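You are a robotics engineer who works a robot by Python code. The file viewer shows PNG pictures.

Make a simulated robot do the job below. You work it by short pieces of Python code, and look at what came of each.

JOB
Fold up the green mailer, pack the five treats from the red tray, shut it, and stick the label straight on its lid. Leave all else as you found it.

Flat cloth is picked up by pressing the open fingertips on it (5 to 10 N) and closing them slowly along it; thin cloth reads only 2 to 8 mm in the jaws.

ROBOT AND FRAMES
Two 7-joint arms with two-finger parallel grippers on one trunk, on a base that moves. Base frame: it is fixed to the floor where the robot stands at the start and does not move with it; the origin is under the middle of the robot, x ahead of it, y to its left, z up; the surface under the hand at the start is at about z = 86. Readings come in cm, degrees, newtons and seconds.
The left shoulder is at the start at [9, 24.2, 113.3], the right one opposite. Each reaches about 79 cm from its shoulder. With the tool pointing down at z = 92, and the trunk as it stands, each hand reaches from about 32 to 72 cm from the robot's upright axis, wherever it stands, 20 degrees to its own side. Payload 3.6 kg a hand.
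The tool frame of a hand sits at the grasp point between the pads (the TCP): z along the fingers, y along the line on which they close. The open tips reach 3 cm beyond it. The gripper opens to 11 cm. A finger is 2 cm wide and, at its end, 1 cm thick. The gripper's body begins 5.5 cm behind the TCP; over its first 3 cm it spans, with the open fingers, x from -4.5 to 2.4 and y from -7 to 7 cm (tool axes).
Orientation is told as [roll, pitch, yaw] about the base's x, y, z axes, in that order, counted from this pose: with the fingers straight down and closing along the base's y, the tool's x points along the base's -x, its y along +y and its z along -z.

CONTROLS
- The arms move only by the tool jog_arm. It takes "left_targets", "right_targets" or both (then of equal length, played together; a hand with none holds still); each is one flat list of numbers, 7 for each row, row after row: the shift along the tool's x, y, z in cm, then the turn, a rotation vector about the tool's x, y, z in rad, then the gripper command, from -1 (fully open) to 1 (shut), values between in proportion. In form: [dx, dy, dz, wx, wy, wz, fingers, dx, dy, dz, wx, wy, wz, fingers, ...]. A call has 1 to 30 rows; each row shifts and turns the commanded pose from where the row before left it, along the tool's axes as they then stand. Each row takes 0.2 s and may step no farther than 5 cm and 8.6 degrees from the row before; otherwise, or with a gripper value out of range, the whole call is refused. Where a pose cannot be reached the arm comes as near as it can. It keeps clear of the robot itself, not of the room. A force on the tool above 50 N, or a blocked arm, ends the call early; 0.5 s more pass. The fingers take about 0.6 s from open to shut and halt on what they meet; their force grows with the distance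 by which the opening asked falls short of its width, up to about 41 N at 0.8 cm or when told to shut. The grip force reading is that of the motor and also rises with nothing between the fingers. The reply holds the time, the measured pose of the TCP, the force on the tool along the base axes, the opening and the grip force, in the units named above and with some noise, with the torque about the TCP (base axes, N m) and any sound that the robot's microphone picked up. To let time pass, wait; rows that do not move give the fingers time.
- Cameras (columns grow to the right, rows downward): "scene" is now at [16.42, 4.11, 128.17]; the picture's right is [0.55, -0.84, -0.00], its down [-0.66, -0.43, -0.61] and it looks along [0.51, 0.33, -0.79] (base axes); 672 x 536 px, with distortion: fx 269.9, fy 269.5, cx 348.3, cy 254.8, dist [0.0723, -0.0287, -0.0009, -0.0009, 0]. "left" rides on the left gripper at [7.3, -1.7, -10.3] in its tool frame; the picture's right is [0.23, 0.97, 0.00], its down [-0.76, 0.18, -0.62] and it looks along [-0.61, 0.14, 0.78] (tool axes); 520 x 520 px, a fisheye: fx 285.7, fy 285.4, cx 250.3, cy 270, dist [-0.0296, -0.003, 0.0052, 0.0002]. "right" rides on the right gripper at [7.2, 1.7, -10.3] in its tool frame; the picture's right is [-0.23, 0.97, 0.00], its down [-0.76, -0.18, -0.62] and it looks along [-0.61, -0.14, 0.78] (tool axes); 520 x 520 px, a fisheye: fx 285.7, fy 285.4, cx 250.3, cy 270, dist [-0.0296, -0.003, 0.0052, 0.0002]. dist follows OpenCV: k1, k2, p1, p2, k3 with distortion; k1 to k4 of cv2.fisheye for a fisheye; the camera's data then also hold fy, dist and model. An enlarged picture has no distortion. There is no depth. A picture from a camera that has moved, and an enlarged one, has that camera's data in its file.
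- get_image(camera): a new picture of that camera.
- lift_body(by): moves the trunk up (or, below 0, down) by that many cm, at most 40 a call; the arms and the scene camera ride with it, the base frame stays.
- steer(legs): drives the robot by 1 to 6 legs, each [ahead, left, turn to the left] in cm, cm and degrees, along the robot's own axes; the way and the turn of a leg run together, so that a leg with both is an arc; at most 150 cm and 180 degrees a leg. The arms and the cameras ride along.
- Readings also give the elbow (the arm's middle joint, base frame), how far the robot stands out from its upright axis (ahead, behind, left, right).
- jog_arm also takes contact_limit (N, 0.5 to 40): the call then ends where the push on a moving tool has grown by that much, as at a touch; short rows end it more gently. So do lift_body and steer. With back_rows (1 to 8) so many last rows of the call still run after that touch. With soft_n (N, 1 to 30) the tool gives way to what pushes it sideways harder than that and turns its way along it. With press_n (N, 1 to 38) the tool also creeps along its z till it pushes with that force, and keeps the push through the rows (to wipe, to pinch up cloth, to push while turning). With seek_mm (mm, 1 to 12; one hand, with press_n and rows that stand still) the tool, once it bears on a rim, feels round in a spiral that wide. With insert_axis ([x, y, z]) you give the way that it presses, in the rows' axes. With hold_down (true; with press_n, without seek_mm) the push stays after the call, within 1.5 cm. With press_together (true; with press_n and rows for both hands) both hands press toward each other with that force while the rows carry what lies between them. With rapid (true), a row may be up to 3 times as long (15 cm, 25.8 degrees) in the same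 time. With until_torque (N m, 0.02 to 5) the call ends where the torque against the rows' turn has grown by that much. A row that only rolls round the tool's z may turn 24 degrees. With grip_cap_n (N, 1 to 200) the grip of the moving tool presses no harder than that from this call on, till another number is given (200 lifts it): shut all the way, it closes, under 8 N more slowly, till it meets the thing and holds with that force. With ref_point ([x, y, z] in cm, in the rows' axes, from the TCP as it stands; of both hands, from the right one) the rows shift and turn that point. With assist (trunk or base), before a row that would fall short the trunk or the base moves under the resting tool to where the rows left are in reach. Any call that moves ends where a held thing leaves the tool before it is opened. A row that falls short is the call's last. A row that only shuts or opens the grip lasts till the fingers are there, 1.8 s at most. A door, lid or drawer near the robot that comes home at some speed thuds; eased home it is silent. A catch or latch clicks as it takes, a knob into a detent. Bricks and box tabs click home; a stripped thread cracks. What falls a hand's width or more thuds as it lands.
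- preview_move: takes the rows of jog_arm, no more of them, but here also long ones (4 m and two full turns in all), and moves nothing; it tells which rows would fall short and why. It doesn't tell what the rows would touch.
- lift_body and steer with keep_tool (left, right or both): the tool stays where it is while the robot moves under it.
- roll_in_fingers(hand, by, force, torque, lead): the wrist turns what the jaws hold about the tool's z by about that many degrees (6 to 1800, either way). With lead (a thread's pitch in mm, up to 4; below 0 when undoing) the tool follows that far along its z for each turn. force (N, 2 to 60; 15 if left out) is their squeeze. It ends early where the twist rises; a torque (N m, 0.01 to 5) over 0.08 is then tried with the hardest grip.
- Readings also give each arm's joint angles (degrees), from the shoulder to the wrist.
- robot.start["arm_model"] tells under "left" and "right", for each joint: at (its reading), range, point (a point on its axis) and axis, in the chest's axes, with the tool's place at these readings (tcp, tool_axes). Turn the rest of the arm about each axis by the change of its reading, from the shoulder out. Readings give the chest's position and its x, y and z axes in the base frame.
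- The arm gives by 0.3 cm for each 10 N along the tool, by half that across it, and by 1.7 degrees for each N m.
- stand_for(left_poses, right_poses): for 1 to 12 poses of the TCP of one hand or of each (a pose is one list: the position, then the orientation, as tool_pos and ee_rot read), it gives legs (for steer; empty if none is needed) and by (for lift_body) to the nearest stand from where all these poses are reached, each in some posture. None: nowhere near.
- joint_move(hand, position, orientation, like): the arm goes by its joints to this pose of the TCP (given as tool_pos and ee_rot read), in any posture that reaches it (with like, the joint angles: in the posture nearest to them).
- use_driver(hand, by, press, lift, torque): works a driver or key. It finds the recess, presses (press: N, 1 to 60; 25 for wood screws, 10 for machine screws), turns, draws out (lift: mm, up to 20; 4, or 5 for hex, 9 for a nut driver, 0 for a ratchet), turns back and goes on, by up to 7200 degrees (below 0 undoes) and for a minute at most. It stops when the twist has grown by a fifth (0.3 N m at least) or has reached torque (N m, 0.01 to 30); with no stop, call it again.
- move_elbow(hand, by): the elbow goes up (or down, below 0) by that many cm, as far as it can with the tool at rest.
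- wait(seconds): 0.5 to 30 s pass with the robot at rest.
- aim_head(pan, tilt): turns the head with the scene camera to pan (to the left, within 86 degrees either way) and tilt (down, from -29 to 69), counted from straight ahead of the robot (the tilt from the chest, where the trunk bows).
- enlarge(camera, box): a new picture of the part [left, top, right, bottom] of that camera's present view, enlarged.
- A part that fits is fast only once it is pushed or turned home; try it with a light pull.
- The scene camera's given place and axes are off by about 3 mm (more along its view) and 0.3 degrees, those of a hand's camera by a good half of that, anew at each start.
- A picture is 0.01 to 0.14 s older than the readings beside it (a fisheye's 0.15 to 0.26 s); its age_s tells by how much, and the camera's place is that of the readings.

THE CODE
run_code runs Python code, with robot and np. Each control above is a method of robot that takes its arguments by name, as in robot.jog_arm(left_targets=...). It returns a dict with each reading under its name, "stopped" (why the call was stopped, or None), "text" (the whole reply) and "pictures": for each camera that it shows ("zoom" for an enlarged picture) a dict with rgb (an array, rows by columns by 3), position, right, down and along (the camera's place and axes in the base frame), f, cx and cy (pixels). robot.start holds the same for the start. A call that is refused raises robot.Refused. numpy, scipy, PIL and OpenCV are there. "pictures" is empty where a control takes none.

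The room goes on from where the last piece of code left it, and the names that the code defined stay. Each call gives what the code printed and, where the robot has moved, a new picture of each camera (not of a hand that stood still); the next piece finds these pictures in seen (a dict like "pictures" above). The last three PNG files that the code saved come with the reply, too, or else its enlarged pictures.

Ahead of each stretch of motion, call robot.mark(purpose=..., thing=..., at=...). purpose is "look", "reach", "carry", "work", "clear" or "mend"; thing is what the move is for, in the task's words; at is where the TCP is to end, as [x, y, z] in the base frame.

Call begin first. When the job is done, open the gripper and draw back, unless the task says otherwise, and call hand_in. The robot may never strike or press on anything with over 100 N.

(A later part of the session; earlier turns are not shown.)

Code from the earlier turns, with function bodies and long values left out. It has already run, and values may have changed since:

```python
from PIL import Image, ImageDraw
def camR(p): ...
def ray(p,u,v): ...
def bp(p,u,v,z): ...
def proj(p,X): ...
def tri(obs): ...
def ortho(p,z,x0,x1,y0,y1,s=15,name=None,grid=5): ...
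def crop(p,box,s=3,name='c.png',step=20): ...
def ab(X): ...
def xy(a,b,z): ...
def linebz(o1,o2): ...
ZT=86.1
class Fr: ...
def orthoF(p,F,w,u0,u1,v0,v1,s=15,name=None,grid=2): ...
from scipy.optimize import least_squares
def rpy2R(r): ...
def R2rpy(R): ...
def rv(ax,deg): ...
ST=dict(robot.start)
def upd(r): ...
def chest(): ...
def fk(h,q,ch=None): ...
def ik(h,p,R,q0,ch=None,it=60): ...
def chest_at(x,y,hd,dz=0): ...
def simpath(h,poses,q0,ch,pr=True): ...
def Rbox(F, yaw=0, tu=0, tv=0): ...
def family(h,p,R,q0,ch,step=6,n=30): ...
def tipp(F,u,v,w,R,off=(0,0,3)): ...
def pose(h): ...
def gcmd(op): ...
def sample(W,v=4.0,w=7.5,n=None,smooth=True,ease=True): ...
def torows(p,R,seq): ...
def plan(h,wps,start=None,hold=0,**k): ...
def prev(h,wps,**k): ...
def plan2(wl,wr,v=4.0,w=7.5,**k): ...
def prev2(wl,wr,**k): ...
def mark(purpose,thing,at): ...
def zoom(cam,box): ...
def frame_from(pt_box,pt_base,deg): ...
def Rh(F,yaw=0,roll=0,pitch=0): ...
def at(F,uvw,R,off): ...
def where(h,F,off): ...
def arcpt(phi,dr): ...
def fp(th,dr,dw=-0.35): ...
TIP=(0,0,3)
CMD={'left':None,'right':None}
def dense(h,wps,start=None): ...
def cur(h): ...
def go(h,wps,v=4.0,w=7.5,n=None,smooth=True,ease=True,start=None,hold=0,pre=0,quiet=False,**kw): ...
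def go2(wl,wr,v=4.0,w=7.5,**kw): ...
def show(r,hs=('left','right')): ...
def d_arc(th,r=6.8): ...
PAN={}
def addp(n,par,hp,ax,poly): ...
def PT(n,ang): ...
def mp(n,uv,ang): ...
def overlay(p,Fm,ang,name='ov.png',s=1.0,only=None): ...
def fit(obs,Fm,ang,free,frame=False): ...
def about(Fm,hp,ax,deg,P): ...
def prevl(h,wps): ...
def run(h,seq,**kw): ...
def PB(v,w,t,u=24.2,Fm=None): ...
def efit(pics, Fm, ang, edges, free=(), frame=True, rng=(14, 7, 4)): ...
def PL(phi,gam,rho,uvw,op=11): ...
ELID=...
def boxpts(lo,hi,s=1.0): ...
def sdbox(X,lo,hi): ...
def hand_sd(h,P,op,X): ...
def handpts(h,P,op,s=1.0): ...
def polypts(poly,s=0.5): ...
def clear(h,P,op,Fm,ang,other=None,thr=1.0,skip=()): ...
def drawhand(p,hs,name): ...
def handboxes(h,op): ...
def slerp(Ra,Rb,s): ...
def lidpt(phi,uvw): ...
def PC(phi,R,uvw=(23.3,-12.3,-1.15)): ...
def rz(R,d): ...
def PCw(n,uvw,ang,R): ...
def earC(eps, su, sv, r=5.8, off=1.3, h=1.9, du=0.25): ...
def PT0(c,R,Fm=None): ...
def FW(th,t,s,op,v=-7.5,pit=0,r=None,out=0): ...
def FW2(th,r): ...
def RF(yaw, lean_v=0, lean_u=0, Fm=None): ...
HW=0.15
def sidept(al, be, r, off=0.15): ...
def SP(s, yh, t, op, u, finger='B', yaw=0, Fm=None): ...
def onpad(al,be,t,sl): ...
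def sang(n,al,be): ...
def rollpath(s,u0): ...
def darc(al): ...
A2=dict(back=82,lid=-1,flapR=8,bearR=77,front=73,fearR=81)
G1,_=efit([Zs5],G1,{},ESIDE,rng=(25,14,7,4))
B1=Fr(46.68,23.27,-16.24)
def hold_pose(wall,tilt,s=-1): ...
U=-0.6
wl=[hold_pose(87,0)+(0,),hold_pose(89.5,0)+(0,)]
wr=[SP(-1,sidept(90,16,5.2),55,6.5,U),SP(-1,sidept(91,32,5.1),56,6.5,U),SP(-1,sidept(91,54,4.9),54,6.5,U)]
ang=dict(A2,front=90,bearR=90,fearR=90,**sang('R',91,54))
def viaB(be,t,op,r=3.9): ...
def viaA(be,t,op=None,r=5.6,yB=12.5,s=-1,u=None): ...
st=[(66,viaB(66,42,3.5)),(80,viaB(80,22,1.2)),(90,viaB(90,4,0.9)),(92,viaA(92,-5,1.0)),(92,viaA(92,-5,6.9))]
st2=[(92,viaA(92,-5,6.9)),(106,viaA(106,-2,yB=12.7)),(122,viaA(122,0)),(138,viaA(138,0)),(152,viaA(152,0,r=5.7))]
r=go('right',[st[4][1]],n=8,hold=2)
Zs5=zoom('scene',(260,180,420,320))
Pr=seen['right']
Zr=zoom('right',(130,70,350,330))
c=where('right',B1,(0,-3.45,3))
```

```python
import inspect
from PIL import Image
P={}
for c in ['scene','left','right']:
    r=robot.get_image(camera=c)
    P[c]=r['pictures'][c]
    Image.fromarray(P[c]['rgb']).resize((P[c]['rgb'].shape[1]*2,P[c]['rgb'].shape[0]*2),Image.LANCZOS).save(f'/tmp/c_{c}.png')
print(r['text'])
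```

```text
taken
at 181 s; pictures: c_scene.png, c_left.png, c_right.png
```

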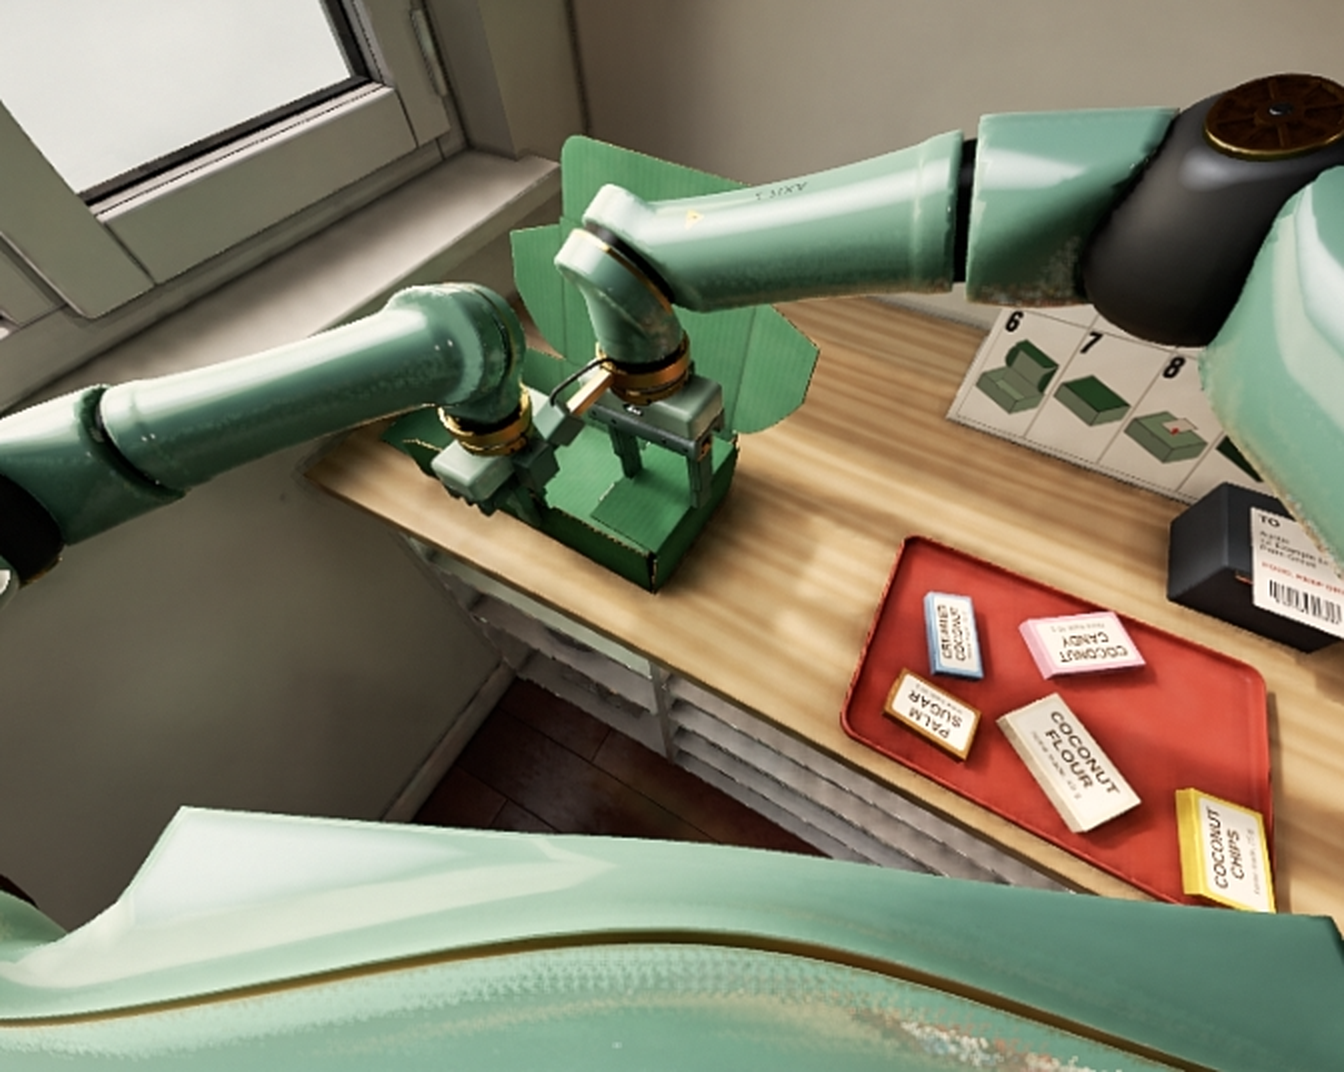

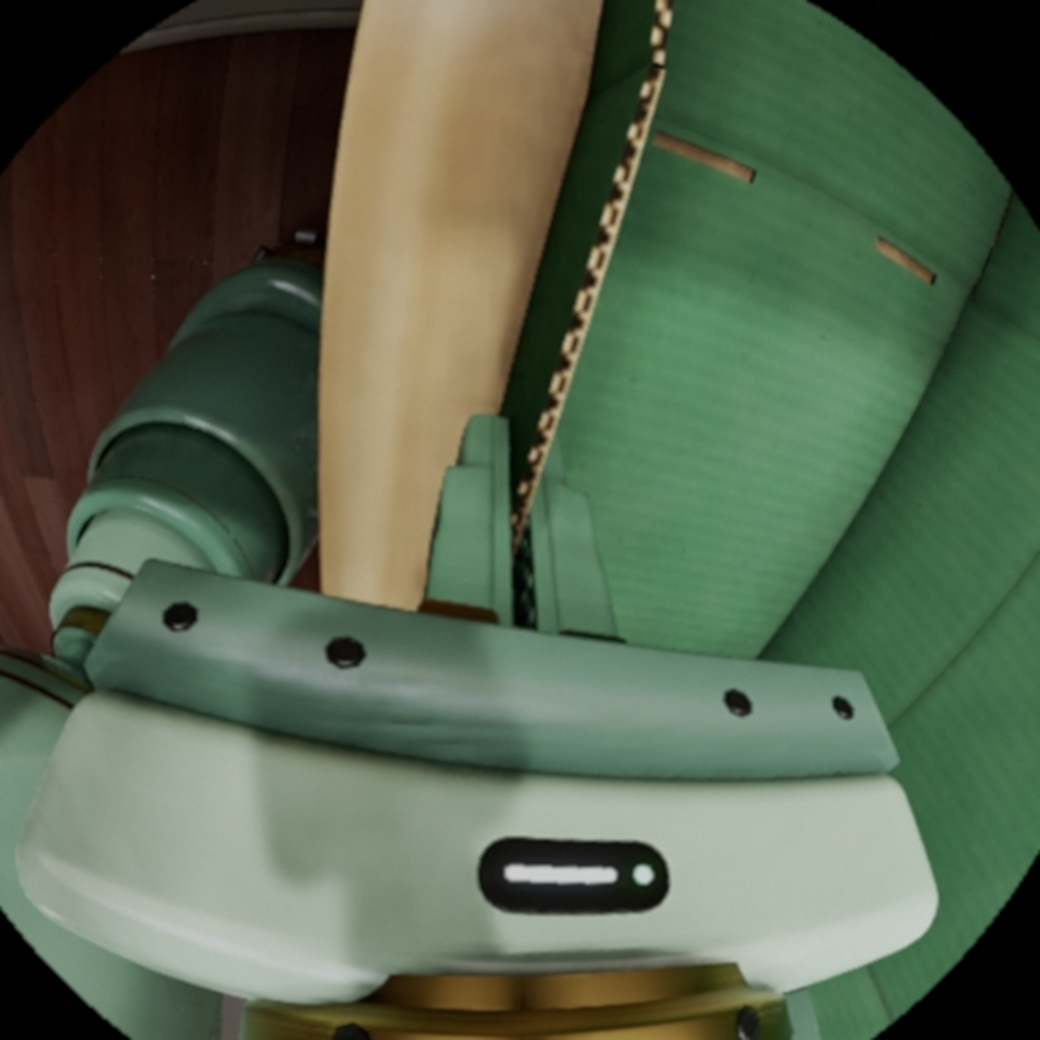

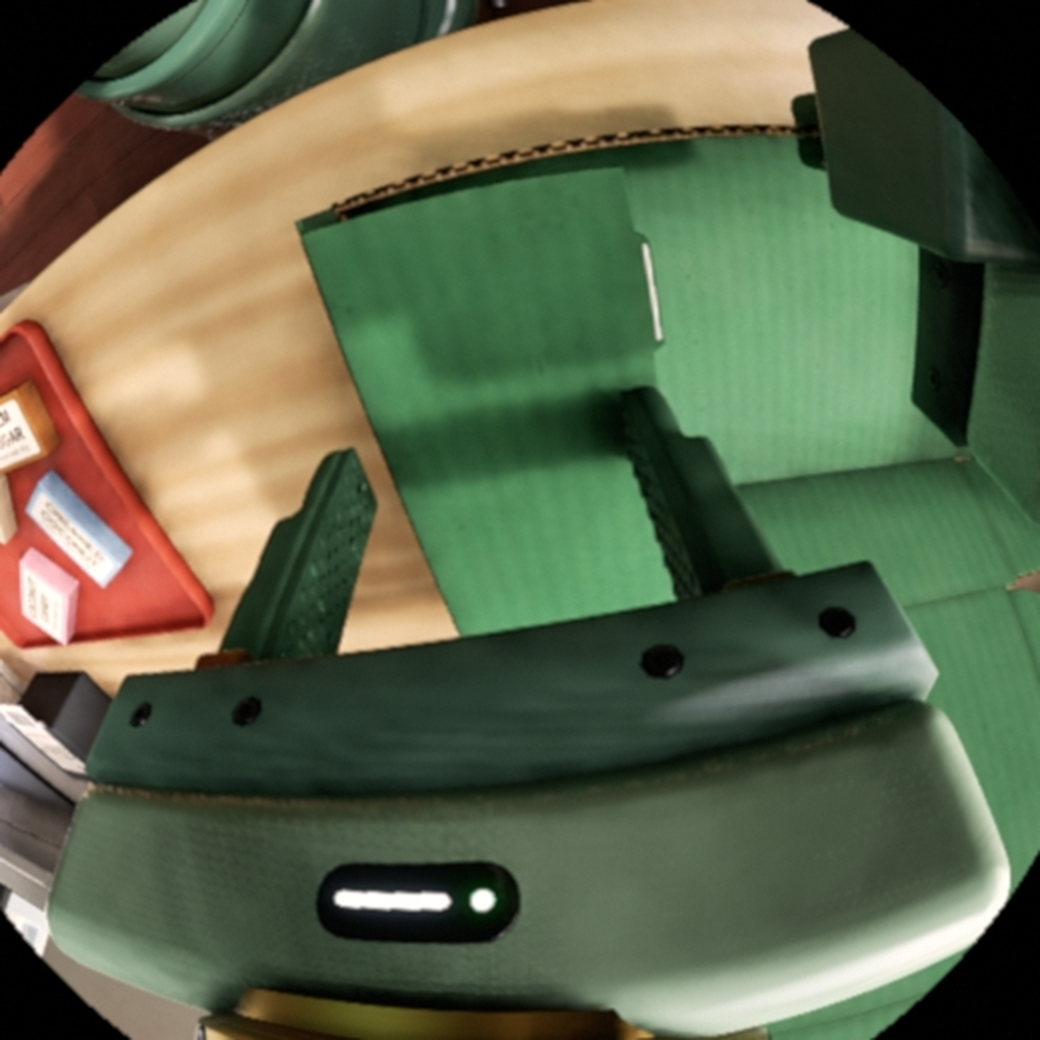

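```python
print(A2, HW, U)
z1=zoom('right',(130,60,390,320)); Image.fromarray(z1['rgb']).save('/tmp/z1.png')
z2=zoom('scene',(270,190,390,310)); Image.fromarray(z2['rgb']).save('/tmp/z2.png')
print(z1['rgb'].shape,z2['rgb'].shape)
```

```text
{'back': 82, 'lid': -1, 'flapR': 8, 'bearR': 77, 'front': 73, 'fearR': 81} 0.15 -0.6
(520, 520, 3) (538, 672, 3)
at 181 s; pictures: z1.png, z2.png
```

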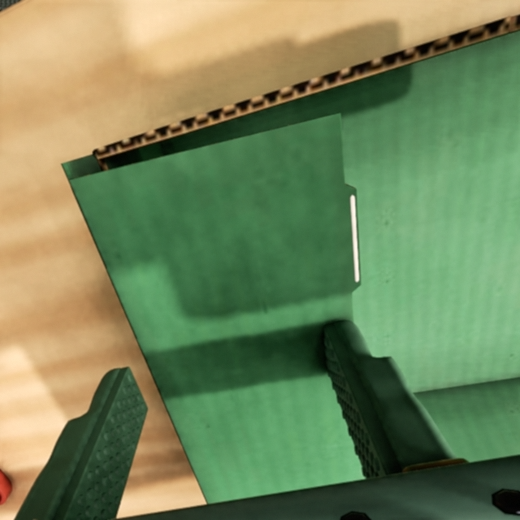

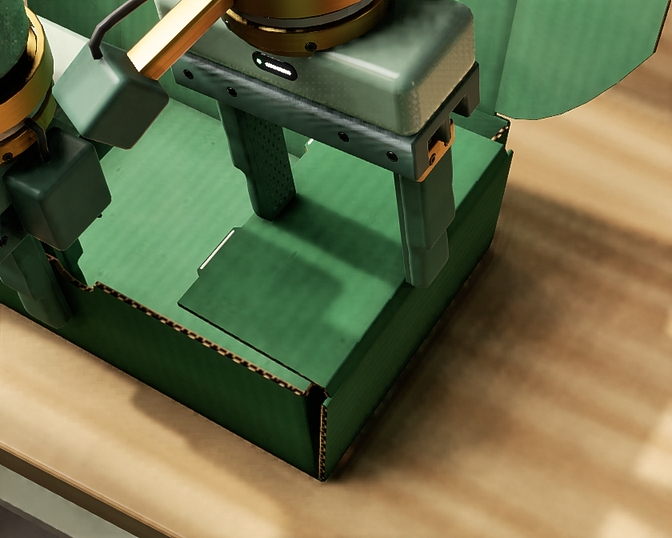

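```python
oth=('left',pose('left'),0.3)
st2=[viaA(94,-4,r=5.7,yB=13.35),viaA(106,-2,r=5.8,yB=13.3),viaA(122,0,r=5.8,yB=12.9),viaA(138,0,r=5.8,yB=12.6),viaA(152,0,r=5.8,yB=12.5)]
fin=(at(B1,(U,-11.83,2.2),Rh(B1),TIP),Rh(B1),1.0)
for w,be in zip(st2+[fin],[94,106,122,138,152,180]):
    a=dict(A2,front=90,back=88,fearR=90,bearR=90,**sang('R',90,be))
    print(be,np.round(B1.inv(w[0]),2),round(w[2],2),clear('right',w[:2],w[2],B1,a,other=oth,thr=1.0))
print('now',clear('right',pose('right'),6.9,B1,dict(A2,front=90,back=88,fearR=90,bearR=90,**sang('R',88,90)),other=oth))
prev('right',st2,v=1.0)
zz=zoom('scene',(230,140,390,300)); Image.fromarray(zz['rgb']).save('/tmp/z2.png')
```

```text
94 [-0.6  -9.45 11.4 ] 7.39 ['fA/innR 0.1']
106 [-0.6  -9.55 10.01] 7.29 ['fA/innR 0.2']
122 [-0.6  -9.74  8.32] 6.32 ['fB/fearR 0.9', 'fB/bearR 1.0', 'fB/outR 0.7', 'sB/outR 0.8', 'fB/briR 0.7', 'sB/briR 0.8', 'fA/innR 0.2']
138 [ -0.6  -10.08   6.97] 5.05 ['fB/fearR 0.6', 'sB/fearR 0.7', 'fB/bearR 0.7', 'sB/bearR 0.8', 'fB/outR 0.4', 'sB/outR 0.4', 'sB/briR 0.4', 'fA/innR 0.2']
152 [ -0.6  -10.58   6.06] 3.84 ['fB/fearR 0.5', 'sB/fearR 0.5', 'fB/bearR 0.6', 'sB/bearR 0.6', 'fB/outR 0.3', 'sB/outR 0.3', 'sB/briR 0.3', 'fA/innR 0.2', 'sB/innR 1.0']
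180 [ -0.6  -11.83   5.2 ] 1.0 ['fA/fearR 0.6', 'fB/fearR 0.4', 'sA/fearR 0.6', 'sB/fearR 0.4', 'fA/bearR 0.6', 'fB/bearR 0.4', 'sA/bearR 0.6', 'sB/bearR 0.4', 'fA/outR 0.8', 'fB/outR 0.2', 'sA/outR 0.8', 'sB/outR 0.2', 'sA/briR 0.2', 'sB/briR 0.2', 'fA/innR 0.2', 'fB/innR 0.8', 'sA/innR 0.2', 'sB/innR 0.8']
now ['fA/innR -0.1']
right 8 rows: every row is in reach
at 181 s; pictures: scene, z2.png
```

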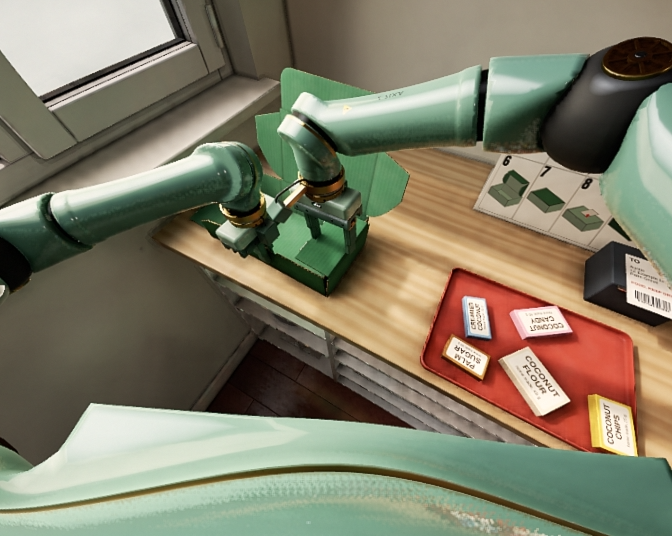

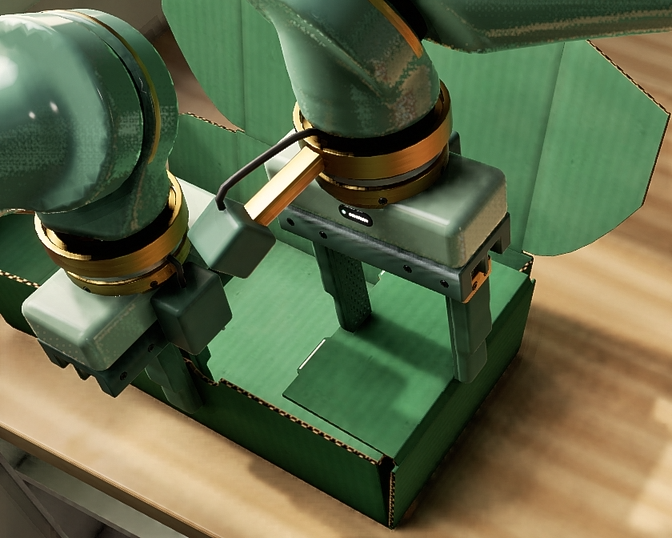

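```python
mark('work','green mailer: right side wall',st2[-1][0])
r=go('right',st2,v=0.55,hold=2)
for nm,k in(('A',1),('B',-1)): print(nm,np.round(where('right',B1,(0,k*ST['right_opening']/2,3)),2))
show(r,('left',))
z1=zoom('right',(110,60,400,350)); Image.fromarray(z1['rgb']).save('/tmp/z1.png')
z2=zoom('scene',(270,190,390,310)); Image.fromarray(z2['rgb']).save('/tmp/z2.png')
```

```text
t 183.5 stopped: stopped in row 10 (right hand): the force on the tool passed its limit at 53 N (the readings are from after the stop); the commanded pose is now the measured one
  right [43.64, 14.36, 96.43] [3.7, -0.3, -16.3] F [1.7, -2.4, 6.8] T [0.14, -0.1, -0.07] op 6.17 gf 0.2 
     q [102.3, -0.5, -109.6, 82.1, -105.7, 80.4, -95.7] elb [ 43.  -5. 124.]
  * stops so far 1, the hardest at 53 N
   rows 15 miss [0.5  1.08 4.27] 3.7 deg
A [-0.41 -6.13  7.54]
B [ -0.41 -12.29   7.14]
t 183.5 stopped: stopped in row 10 (right hand): the force on the tool passed its limit at 53 N (the readings are from after the stop); the commanded pose is now the measured one
  left [39.81, 27.83, 92.73] [1.2, -0.1, -105.5] F [0.3, 2.2, 3.1] T [0.1, -0.1, 0.2] op 0.26 gf 25.5 
     q [65.3, 45.0, -69.8, 110.4, 105.9, -114.7, -17.2] elb [  8.  51. 111.]
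  * stops so far 1, the hardest at 53 N
at 184 s; hardest force stop 53 N; pictures: scene, right, z1.png, z2.png
```

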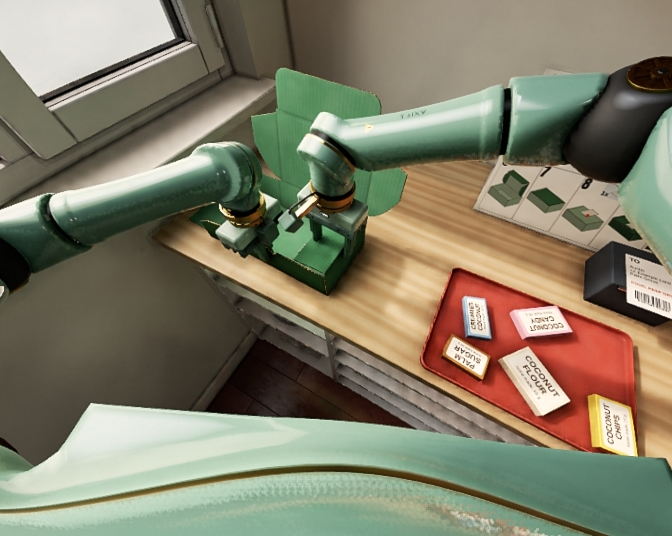

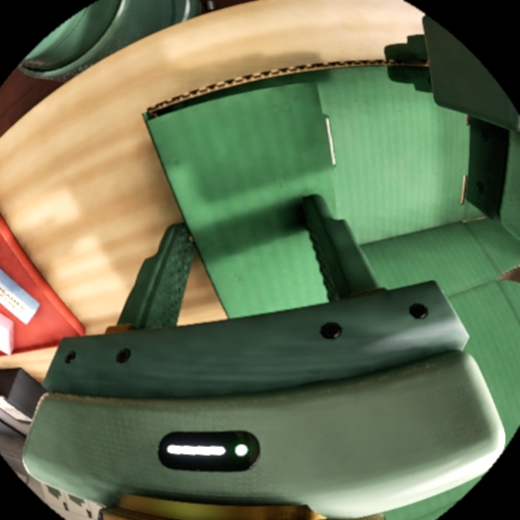

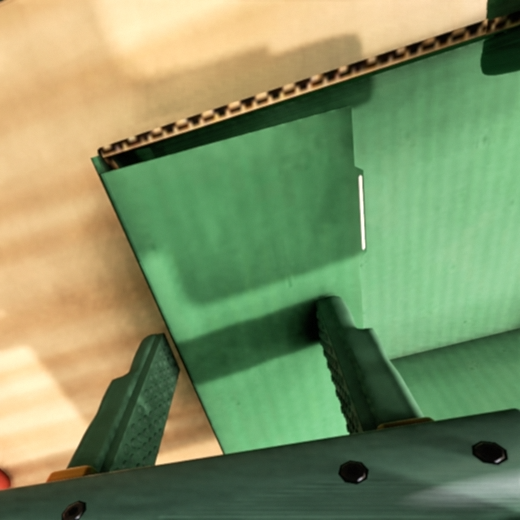

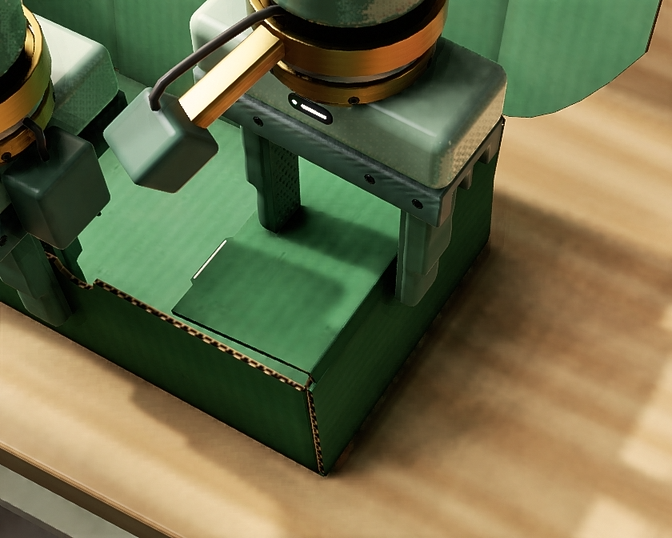

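```python
CMD['right']=None
for n in ['innR','briR','outR','bearR','fearR','back','lid','flapR']: print(n,{k:(np.round(v,2).tolist() if hasattr(v,'__len__') and not isinstance(v,str) else v) for k,v in PAN[n].items()})
z1=zoom('right',(135,70,225,160)); Image.fromarray(z1['rgb']).save('/tmp/z1.png')
z2=zoom('scene',(295,235,365,300)); Image.fromarray(z2['rgb']).save('/tmp/z2.png')
z3=zoom('scene',(240,60,420,240)); Image.fromarray(z3['rgb']).save('/tmp/z3.png')
G,a=efit([z3],G1,dict(A2,back=88),ELID,free=('back','lid','flapR'),frame=False)
```

```text
innR {'par': 'briR', 'hp': [0.0, -20.6, 0.2], 'ax': [-1.0, 0.0, 0.0], 'poly': [[-7.6, -20.6], [-7.3, -28.2], [7.3, -28.2], [7.6, -20.6]]}
briR {'par': 'outR', 'hp': [0.0, -19.95, 0.2], 'ax': [-1.0, 0.0, 0.0], 'poly': [[-7.6, -19.95], [-7.6, -20.6], [7.6, -20.6], [7.6, -19.95]]}
outR {'par': 'base', 'hp': [0.0, -12.15, 0.2], 'ax': [-1.0, 0.0, 0.0], 'poly': [[-8.0, -12.15], [-8.0, -19.95], [8.0, -19.95], [8.0, -12.15]]}
bearR {'par': 'back', 'hp': [0.0, -11.95, 0.2], 'ax': [-1.0, 0.0, 0.0], 'poly': [[8.15, -11.95], [8.15, -19.0], [8.6, -19.4], [13.85, -19.4], [15.1, -16.9], [15.45, -11.95]]}
fearR {'par': 'front', 'hp': [0.0, -11.95, 0.2], 'ax': [-1.0, 0.0, 0.0], 'poly': [[-8.15, -11.95], [-8.15, -19.0], [-8.6, -19.4], [-13.8, -19.4], [-15.0, -16.9], [-15.35, -11.95]]}
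back {'par': 'base', 'hp': [7.9, 0.0, 0.2], 'ax': [0.0, -1.0, 0.0], 'poly': [[7.9, -11.95], [15.7, -11.95], [15.7, 11.95], [7.9, 11.95]]}
lid {'par': 'back', 'hp': [15.7, 0.0, 0.2], 'ax': [0.0, -1.0, 0.0], 'poly': [[15.7, -11.2], [31.0, -11.2], [31.0, 11.2], [15.7, 11.2]]}
flapR {'par': 'lid', 'hp': [0.0, -11.2, 0.2], 'ax': [-1.0, 0.0, 0.0], 'poly': [[15.9, -11.2], [16.3, -12.8], [17.3, -14.2], [18.6, -15.5], [20.4, -16.9], [22.3, -18.0], [27.9, -18.0], [30.3, -11.2]]}
efit {'back': 77.7, 'lid': 1.4, 'flapR': 197.0} [47.03 23.31] -16.24 n 37 med px 0.77
at 186 s; pictures: z1.png, z2.png, z3.png
```

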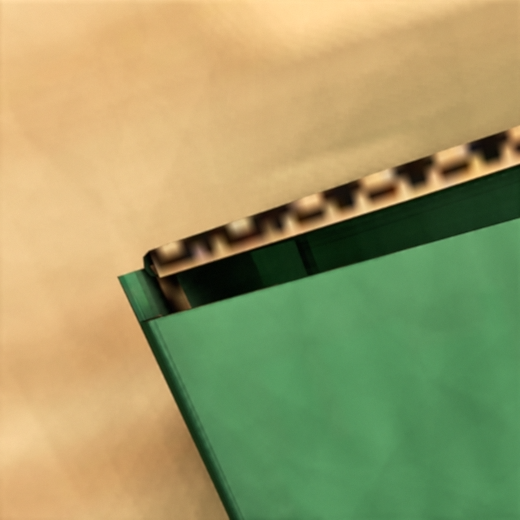

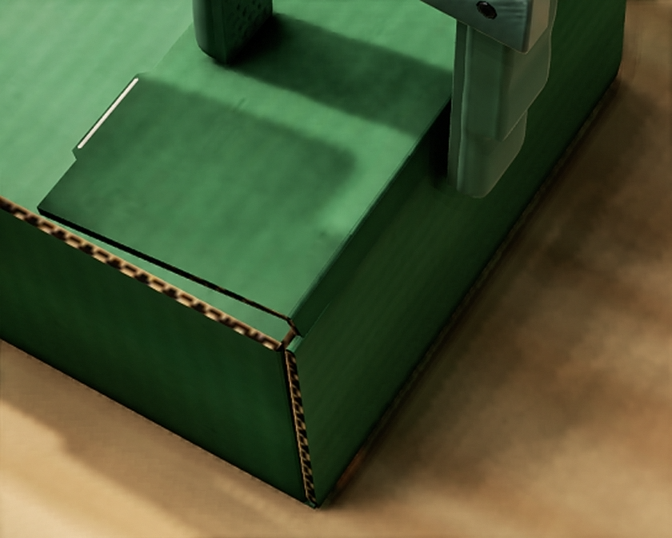

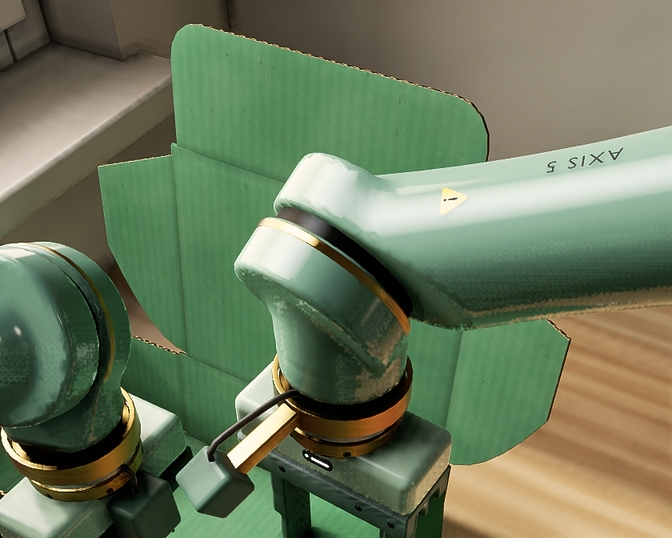

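```python
obs=[(z3,'lid',(31,11.2),(176,145)),(z3,'flapL',(27.9,18),(99,165)),(z3,'flapR',(27.9,-18),(570,338)),(z3,'flapR',(22.3,-18),(549,424)),(z3,'lid',(15.7,11.2),(188,355))]
def res(x,Fm=G1):
    a=dict(A2,back=x[0],lid=x[1],flapR=x[2])
    return np.concatenate([proj(p,Fm(mp(n,np.array([uv]),a)))[0]-np.array(px) for p,n,uv,px in obs])
s=least_squares(res,[85,0,8]); print(s.x,np.round(s.fun,1))
a=dict(A2,back=s.x[0],lid=s.x[1],flapR=s.x[2],front=90,fearR=90,bearR=90,outR=90,briR=45,innR=53)
overlay(z3,G1,a,'/tmp/o3.png',1.5); overlay(z2,G1,a,'/tmp/o2.png',1.5)
pr=robot.get_image(camera='right')['pictures']['right']; overlay(pr,B1,a,'/tmp/o1.png',2)
```

```text
[81.81 -3.45  2.24] [-1.4  0.6  3.5  2.1  5.9  6.3  3.   3.   1.9  2.1]
at 186 s; pictures: o3.png, o2.png, o1.png
```

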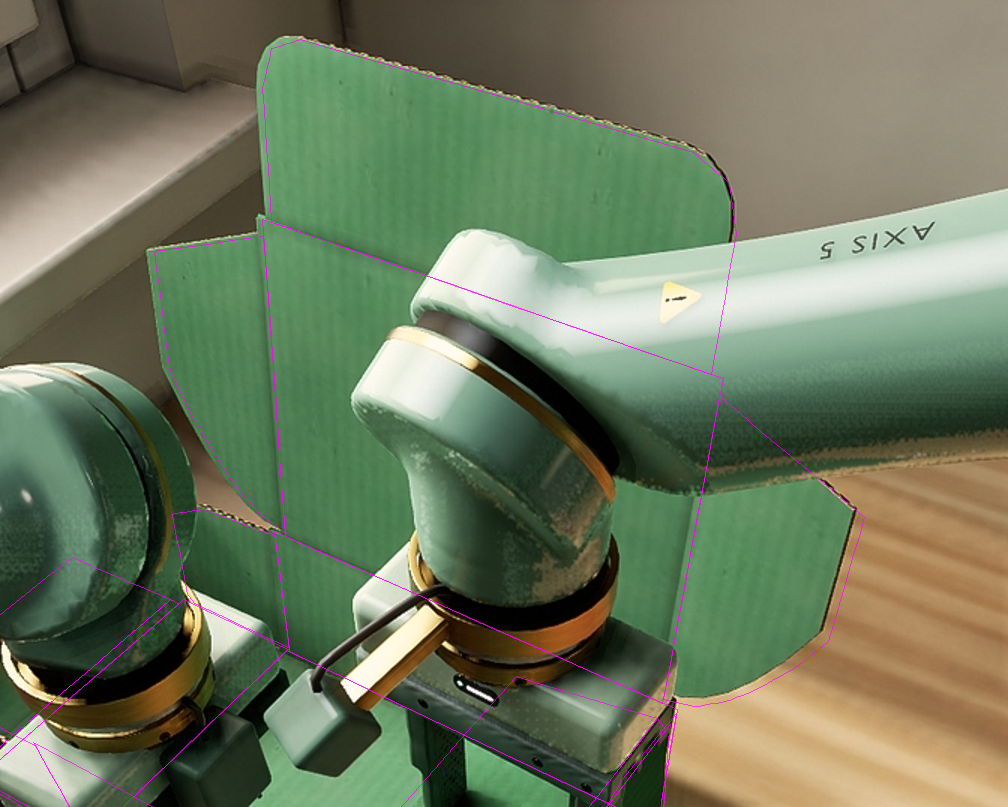

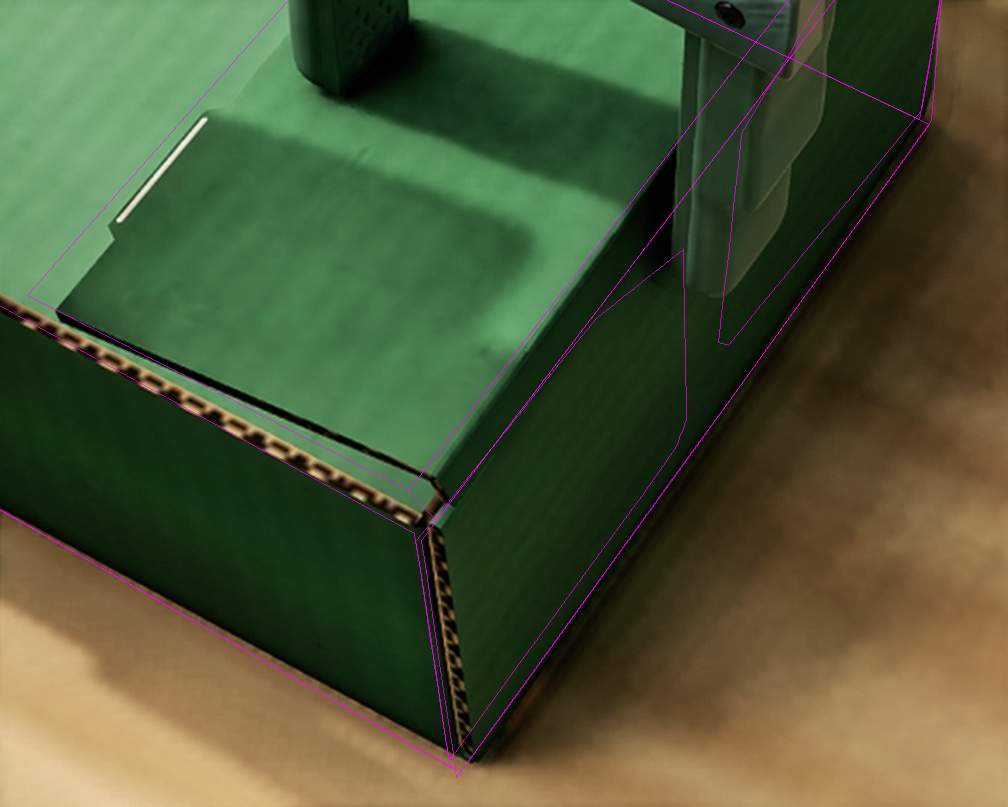

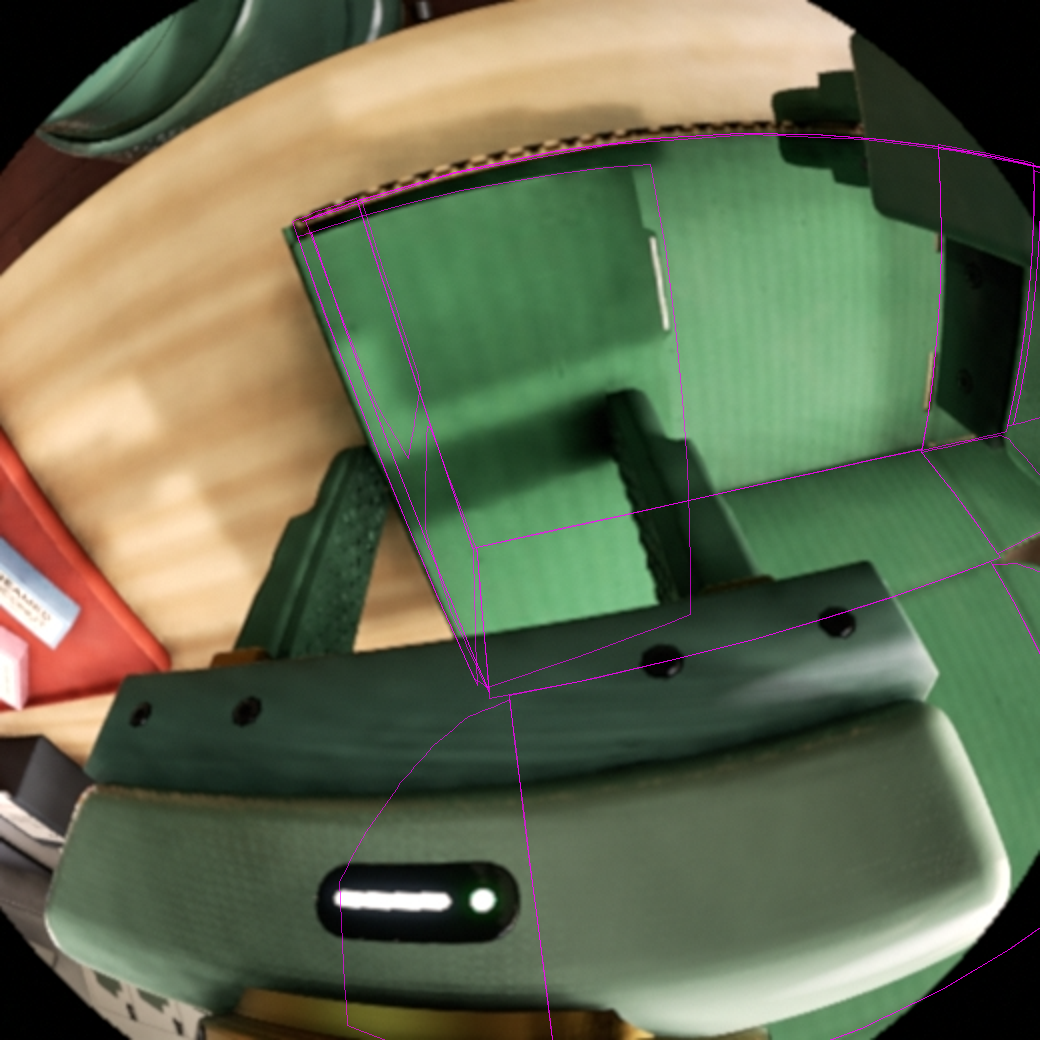

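```python
z1=zoom('right',(150,150,350,350))
p,R=pose('right'); op=ST['right_opening']
I=Image.fromarray(z1['rgb']).resize((1040,1040),Image.BICUBIC); d=ImageDraw.Draw(I,'RGBA')
def pl(pic,X,s,col):
    uv=(proj(pic,np.array(X))+0.5)*s; d.line([tuple(x) for x in uv],fill=col,width=1)
for k in(1,-1):
    pl(z1,[p+R@np.array(q) for q in [(1,k*op/2,0),(1,k*op/2,3),(-1,k*op/2,3),(-1,k*op/2,0)]],2,(255,0,255,255))
    pl(z1,[p+R@np.array(q) for q in [(1,k*op/2,3),(1,k*(op/2+1),3),(1,k*(op/2+1),0)]],2,(255,0,255,255))
for v,h in[(-11.8,8.5),(-12.3,8.0),(-4.2,7.3)]:
    pl(z1,[B1(np.array([u,v,h])) for u in np.linspace(-7,7,8)],2,(255,255,0,255))
I.save('/tmp/o1.png')
z2=zoom('scene',(305,205,375,275)); I=Image.fromarray(z2['rgb']); I=I.resize((I.width*2,I.height*2),Image.BICUBIC); d=ImageDraw.Draw(I,'RGBA')
for k in(1,-1):
    pl(z2,[p+R@np.array(q) for q in [(1,k*op/2,0),(1,k*op/2,3),(-1,k*op/2,3),(-1,k*op/2,0)]],2,(255,0,255,255))
    pl(z2,[p+R@np.array(q) for q in [(1,k*op/2,3),(1,k*(op/2+1),3),(1,k*(op/2+1),0)]],2,(255,0,255,255))
for v,h in[(-11.8,8.5),(-12.3,8.0),(-4.2,7.3)]:
    pl(z2,[B1(np.array([u,v,h])) for u in np.linspace(-7,7,8)],2,(255,255,0,255))
I.save('/tmp/o2.png')
```

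```text
at 186 s; pictures: o1.png, o2.png
```

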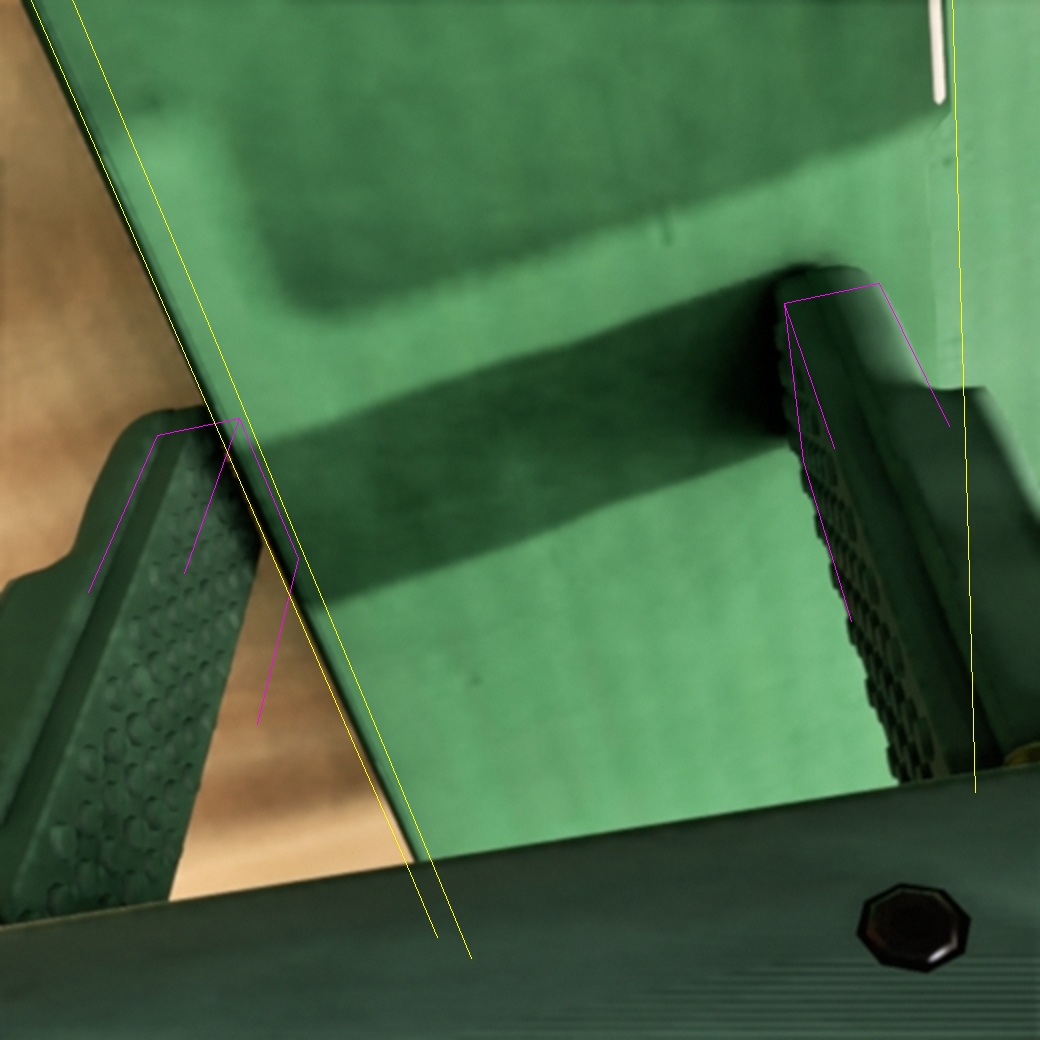

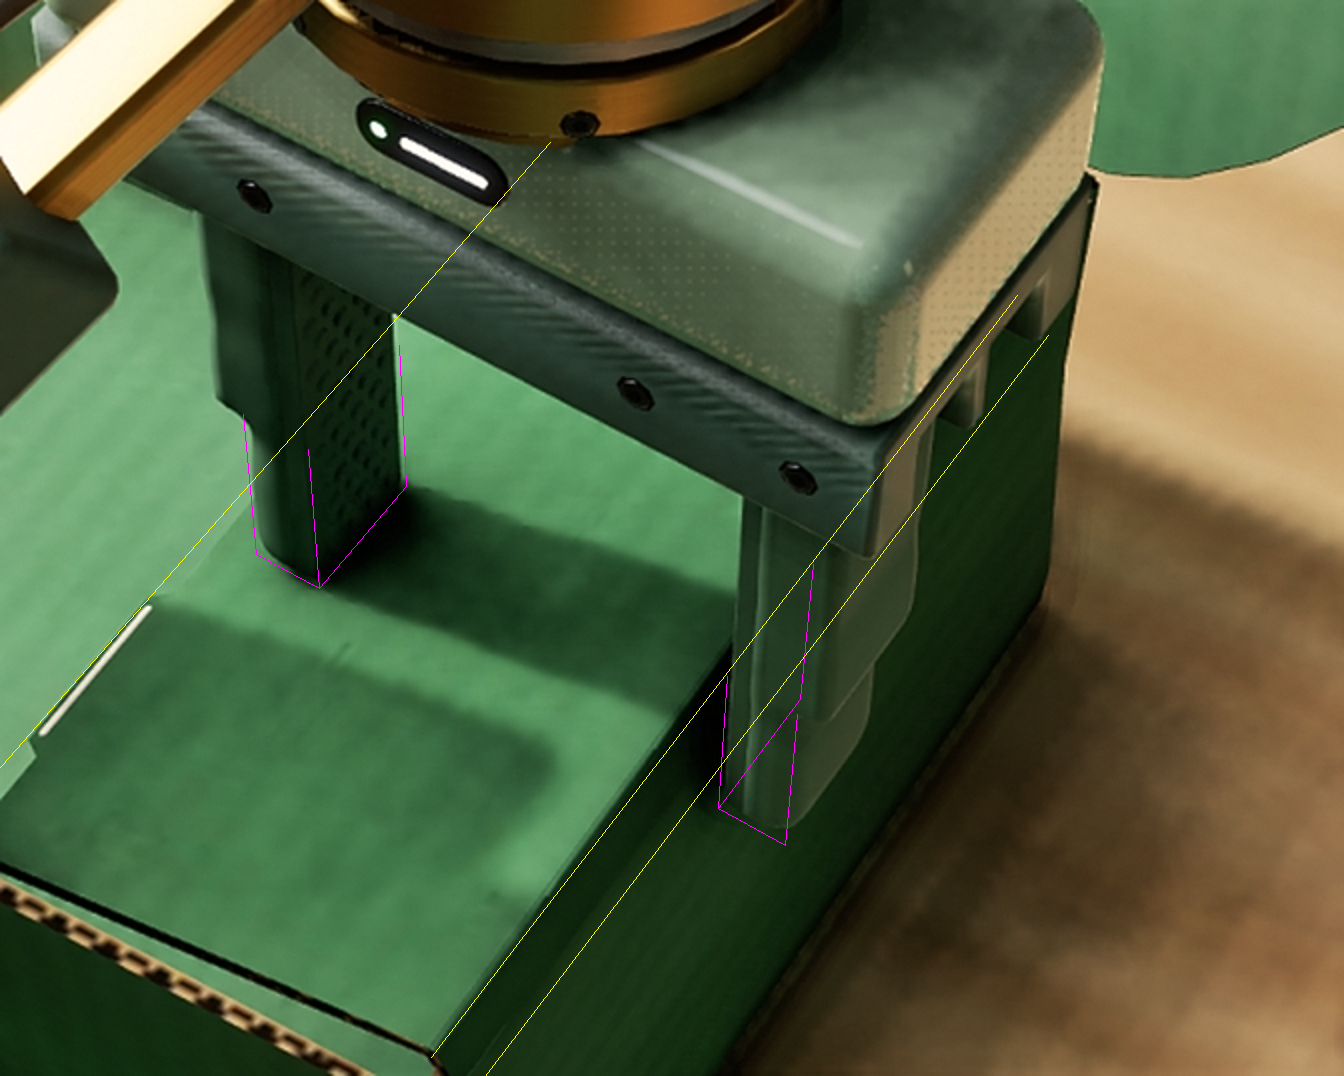

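```python
w0=viaA(99,3.7,r=5.7,yB=12.3); print(np.round(B1.inv(w0[0]),2),w0[2],np.round(B1.inv(pose('right')[0]),2))
st3=[viaA(be,t,r=5.75,yB=12.35,u=-0.45) for be,t in[(106,2.5),(116,1.0),(128,0),(140,0),(152,0)]]
mark('work','green mailer: right side wall',st3[-1][0])
r=go('right',st3,v=0.45,hold=2,contact_limit=9)
for nm,k in(('A',1),('B',-1)): print(nm,np.round(where('right',B1,(0,k*ST['right_opening']/2,3)),2))
show(r,('left',))
z2=zoom('scene',(270,190,390,310)); Image.fromarray(z2['rgb']).save('/tmp/z2.png')
z3=zoom('scene',(240,60,420,240)); Image.fromarray(z3['rgb']).save('/tmp/z3.png')
```

```text
[-0.6  -9.34 10.42] 6.310706510127692 [-0.43 -9.4  10.33]
t 186.6 stopped: stopped in row 2 (right hand): the force on the tool changed by as much as was asked; the commanded pose now lies on the row's line, as far along as the tool got
  right [43.55, 14.27, 96.16] [3.0, -0.2, -16.2] F [-0.2, -0.2, 0.3] T [0.02, -0.03, 0.01] op 5.96 gf 1.0 
     q [102.1, -0.8, -109.9, 81.8, -105.4, 80.8, -96.2] elb [ 42.  -5. 124.]
  * stops so far 1, the hardest at 53 N
   rows 14 miss [0.24 0.97 3.96] 3.0 deg
A [-0.48 -6.38  7.22]
B [ -0.48 -12.34   6.91]
t 186.6 stopped: stopped in row 2 (right hand): the force on the tool changed by as much as was asked; the commanded pose now lies on the row's line, as far along as the tool got
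  left [39.8, 28.02, 92.59] [1.3, -0.1, -105.4] F [0.1, 0.5, 1.5] T [0.02, -0.06, 0.09] op 0.29 gf 24.9 
     q [65.2, 45.2, -69.7, 110.3, 105.8, -114.5, -17.4] elb [  8.  52. 110.]
  * stops so far 1, the hardest at 53 N
at 187 s; pictures: scene, z2.png, z3.png
```

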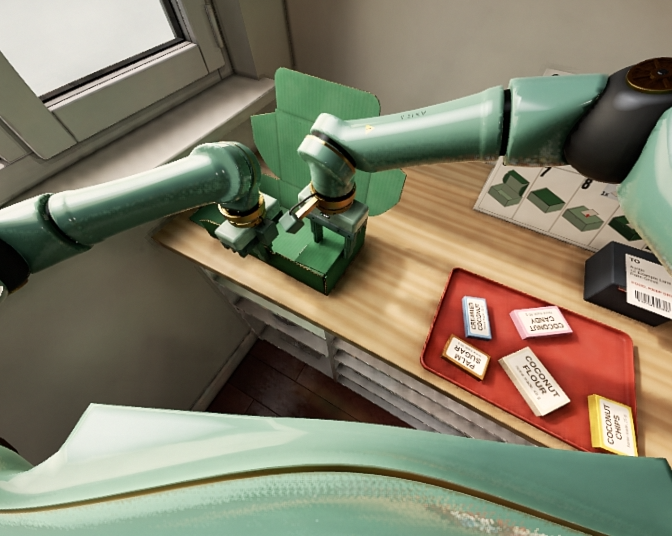

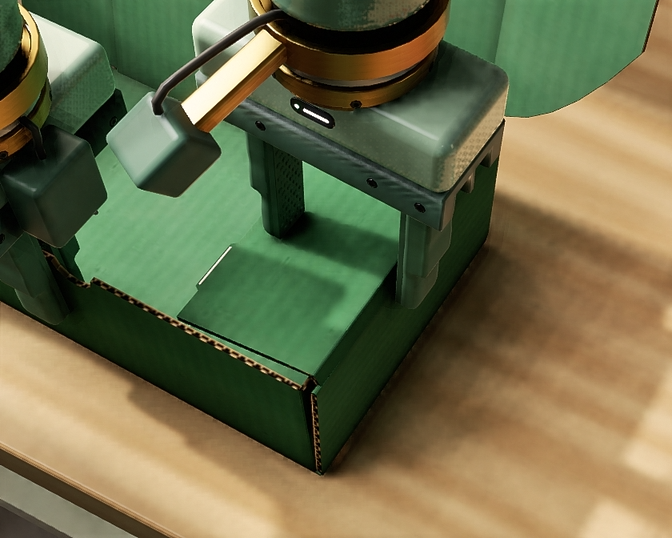

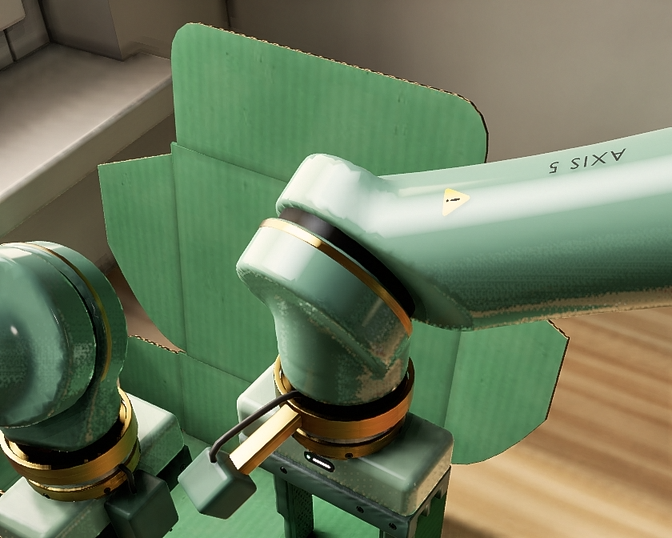

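```python
r=upd(robot.wait(seconds=0.6)); print(r['text'])
pr=robot.get_image(camera='right')['pictures']['right']; Image.fromarray(pr['rgb']).resize((1040,1040),Image.BICUBIC).save('/tmp/o1.png')
z2=zoom('scene',(290,225,350,285)); Image.fromarray(z2['rgb']).save('/tmp/z2.png')
z3=zoom('scene',(340,195,390,255)); Image.fromarray(z3['rgb']).save('/tmp/z3.png')
```

```text
clock: 187.3
left_tool_pos: [39.81, 28.02, 92.59]
left_ee_rot: [1.3, -0.1, -105.4]
left_force: [-0.7, 0.3, 2.4]
left_mean force: [0.47, 0.19, 1.15]
left_wrist_torque: [-0.03, -0.02, 0.06]
left_opening: 0.29
left_grip_force: 25.1
left_joint angles: [65.1, 45.2, -69.7, 110.3, 105.8, -114.5, -17.4]
left_elbow: [18.76, 48.87, 110.32]
right_tool_pos: [43.46, 14.34, 96.17]
right_ee_rot: [3.0, -0.2, -16.2]
right_force: [0.3, 0.2, 1.3]
right_mean force: [0.19, -0.33, 0.5]
right_wrist_torque: [0.0, -0.05, 0.04]
right_opening: 5.96
right_grip_force: 0.6
right_joint angles: [102.1, -1.0, -109.9, 81.6, -105.4, 80.9, -96.2]
right_elbow: [40.65, -13.87, 124.27]
trunk travel left (down, up): [-33.7, 42.6]
robot x, y, heading: [0.04, 0.23, 10.2]
stands out: [50.8, 28.5, 51.5, 30.2]
chest position: [4.23, 0.64, 122.34]
chest axes: [[0.9774, 0.1763, -0.1168], [-0.1775, 0.9841, -0.0001], [0.1149, 0.0208, 0.9932]]
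head pan, tilt: [4.9, 54.9]
stops so far: 1, the hardest at 53 N
at 187 s; pictures: scene, o1.png, z2.png, z3.png
```

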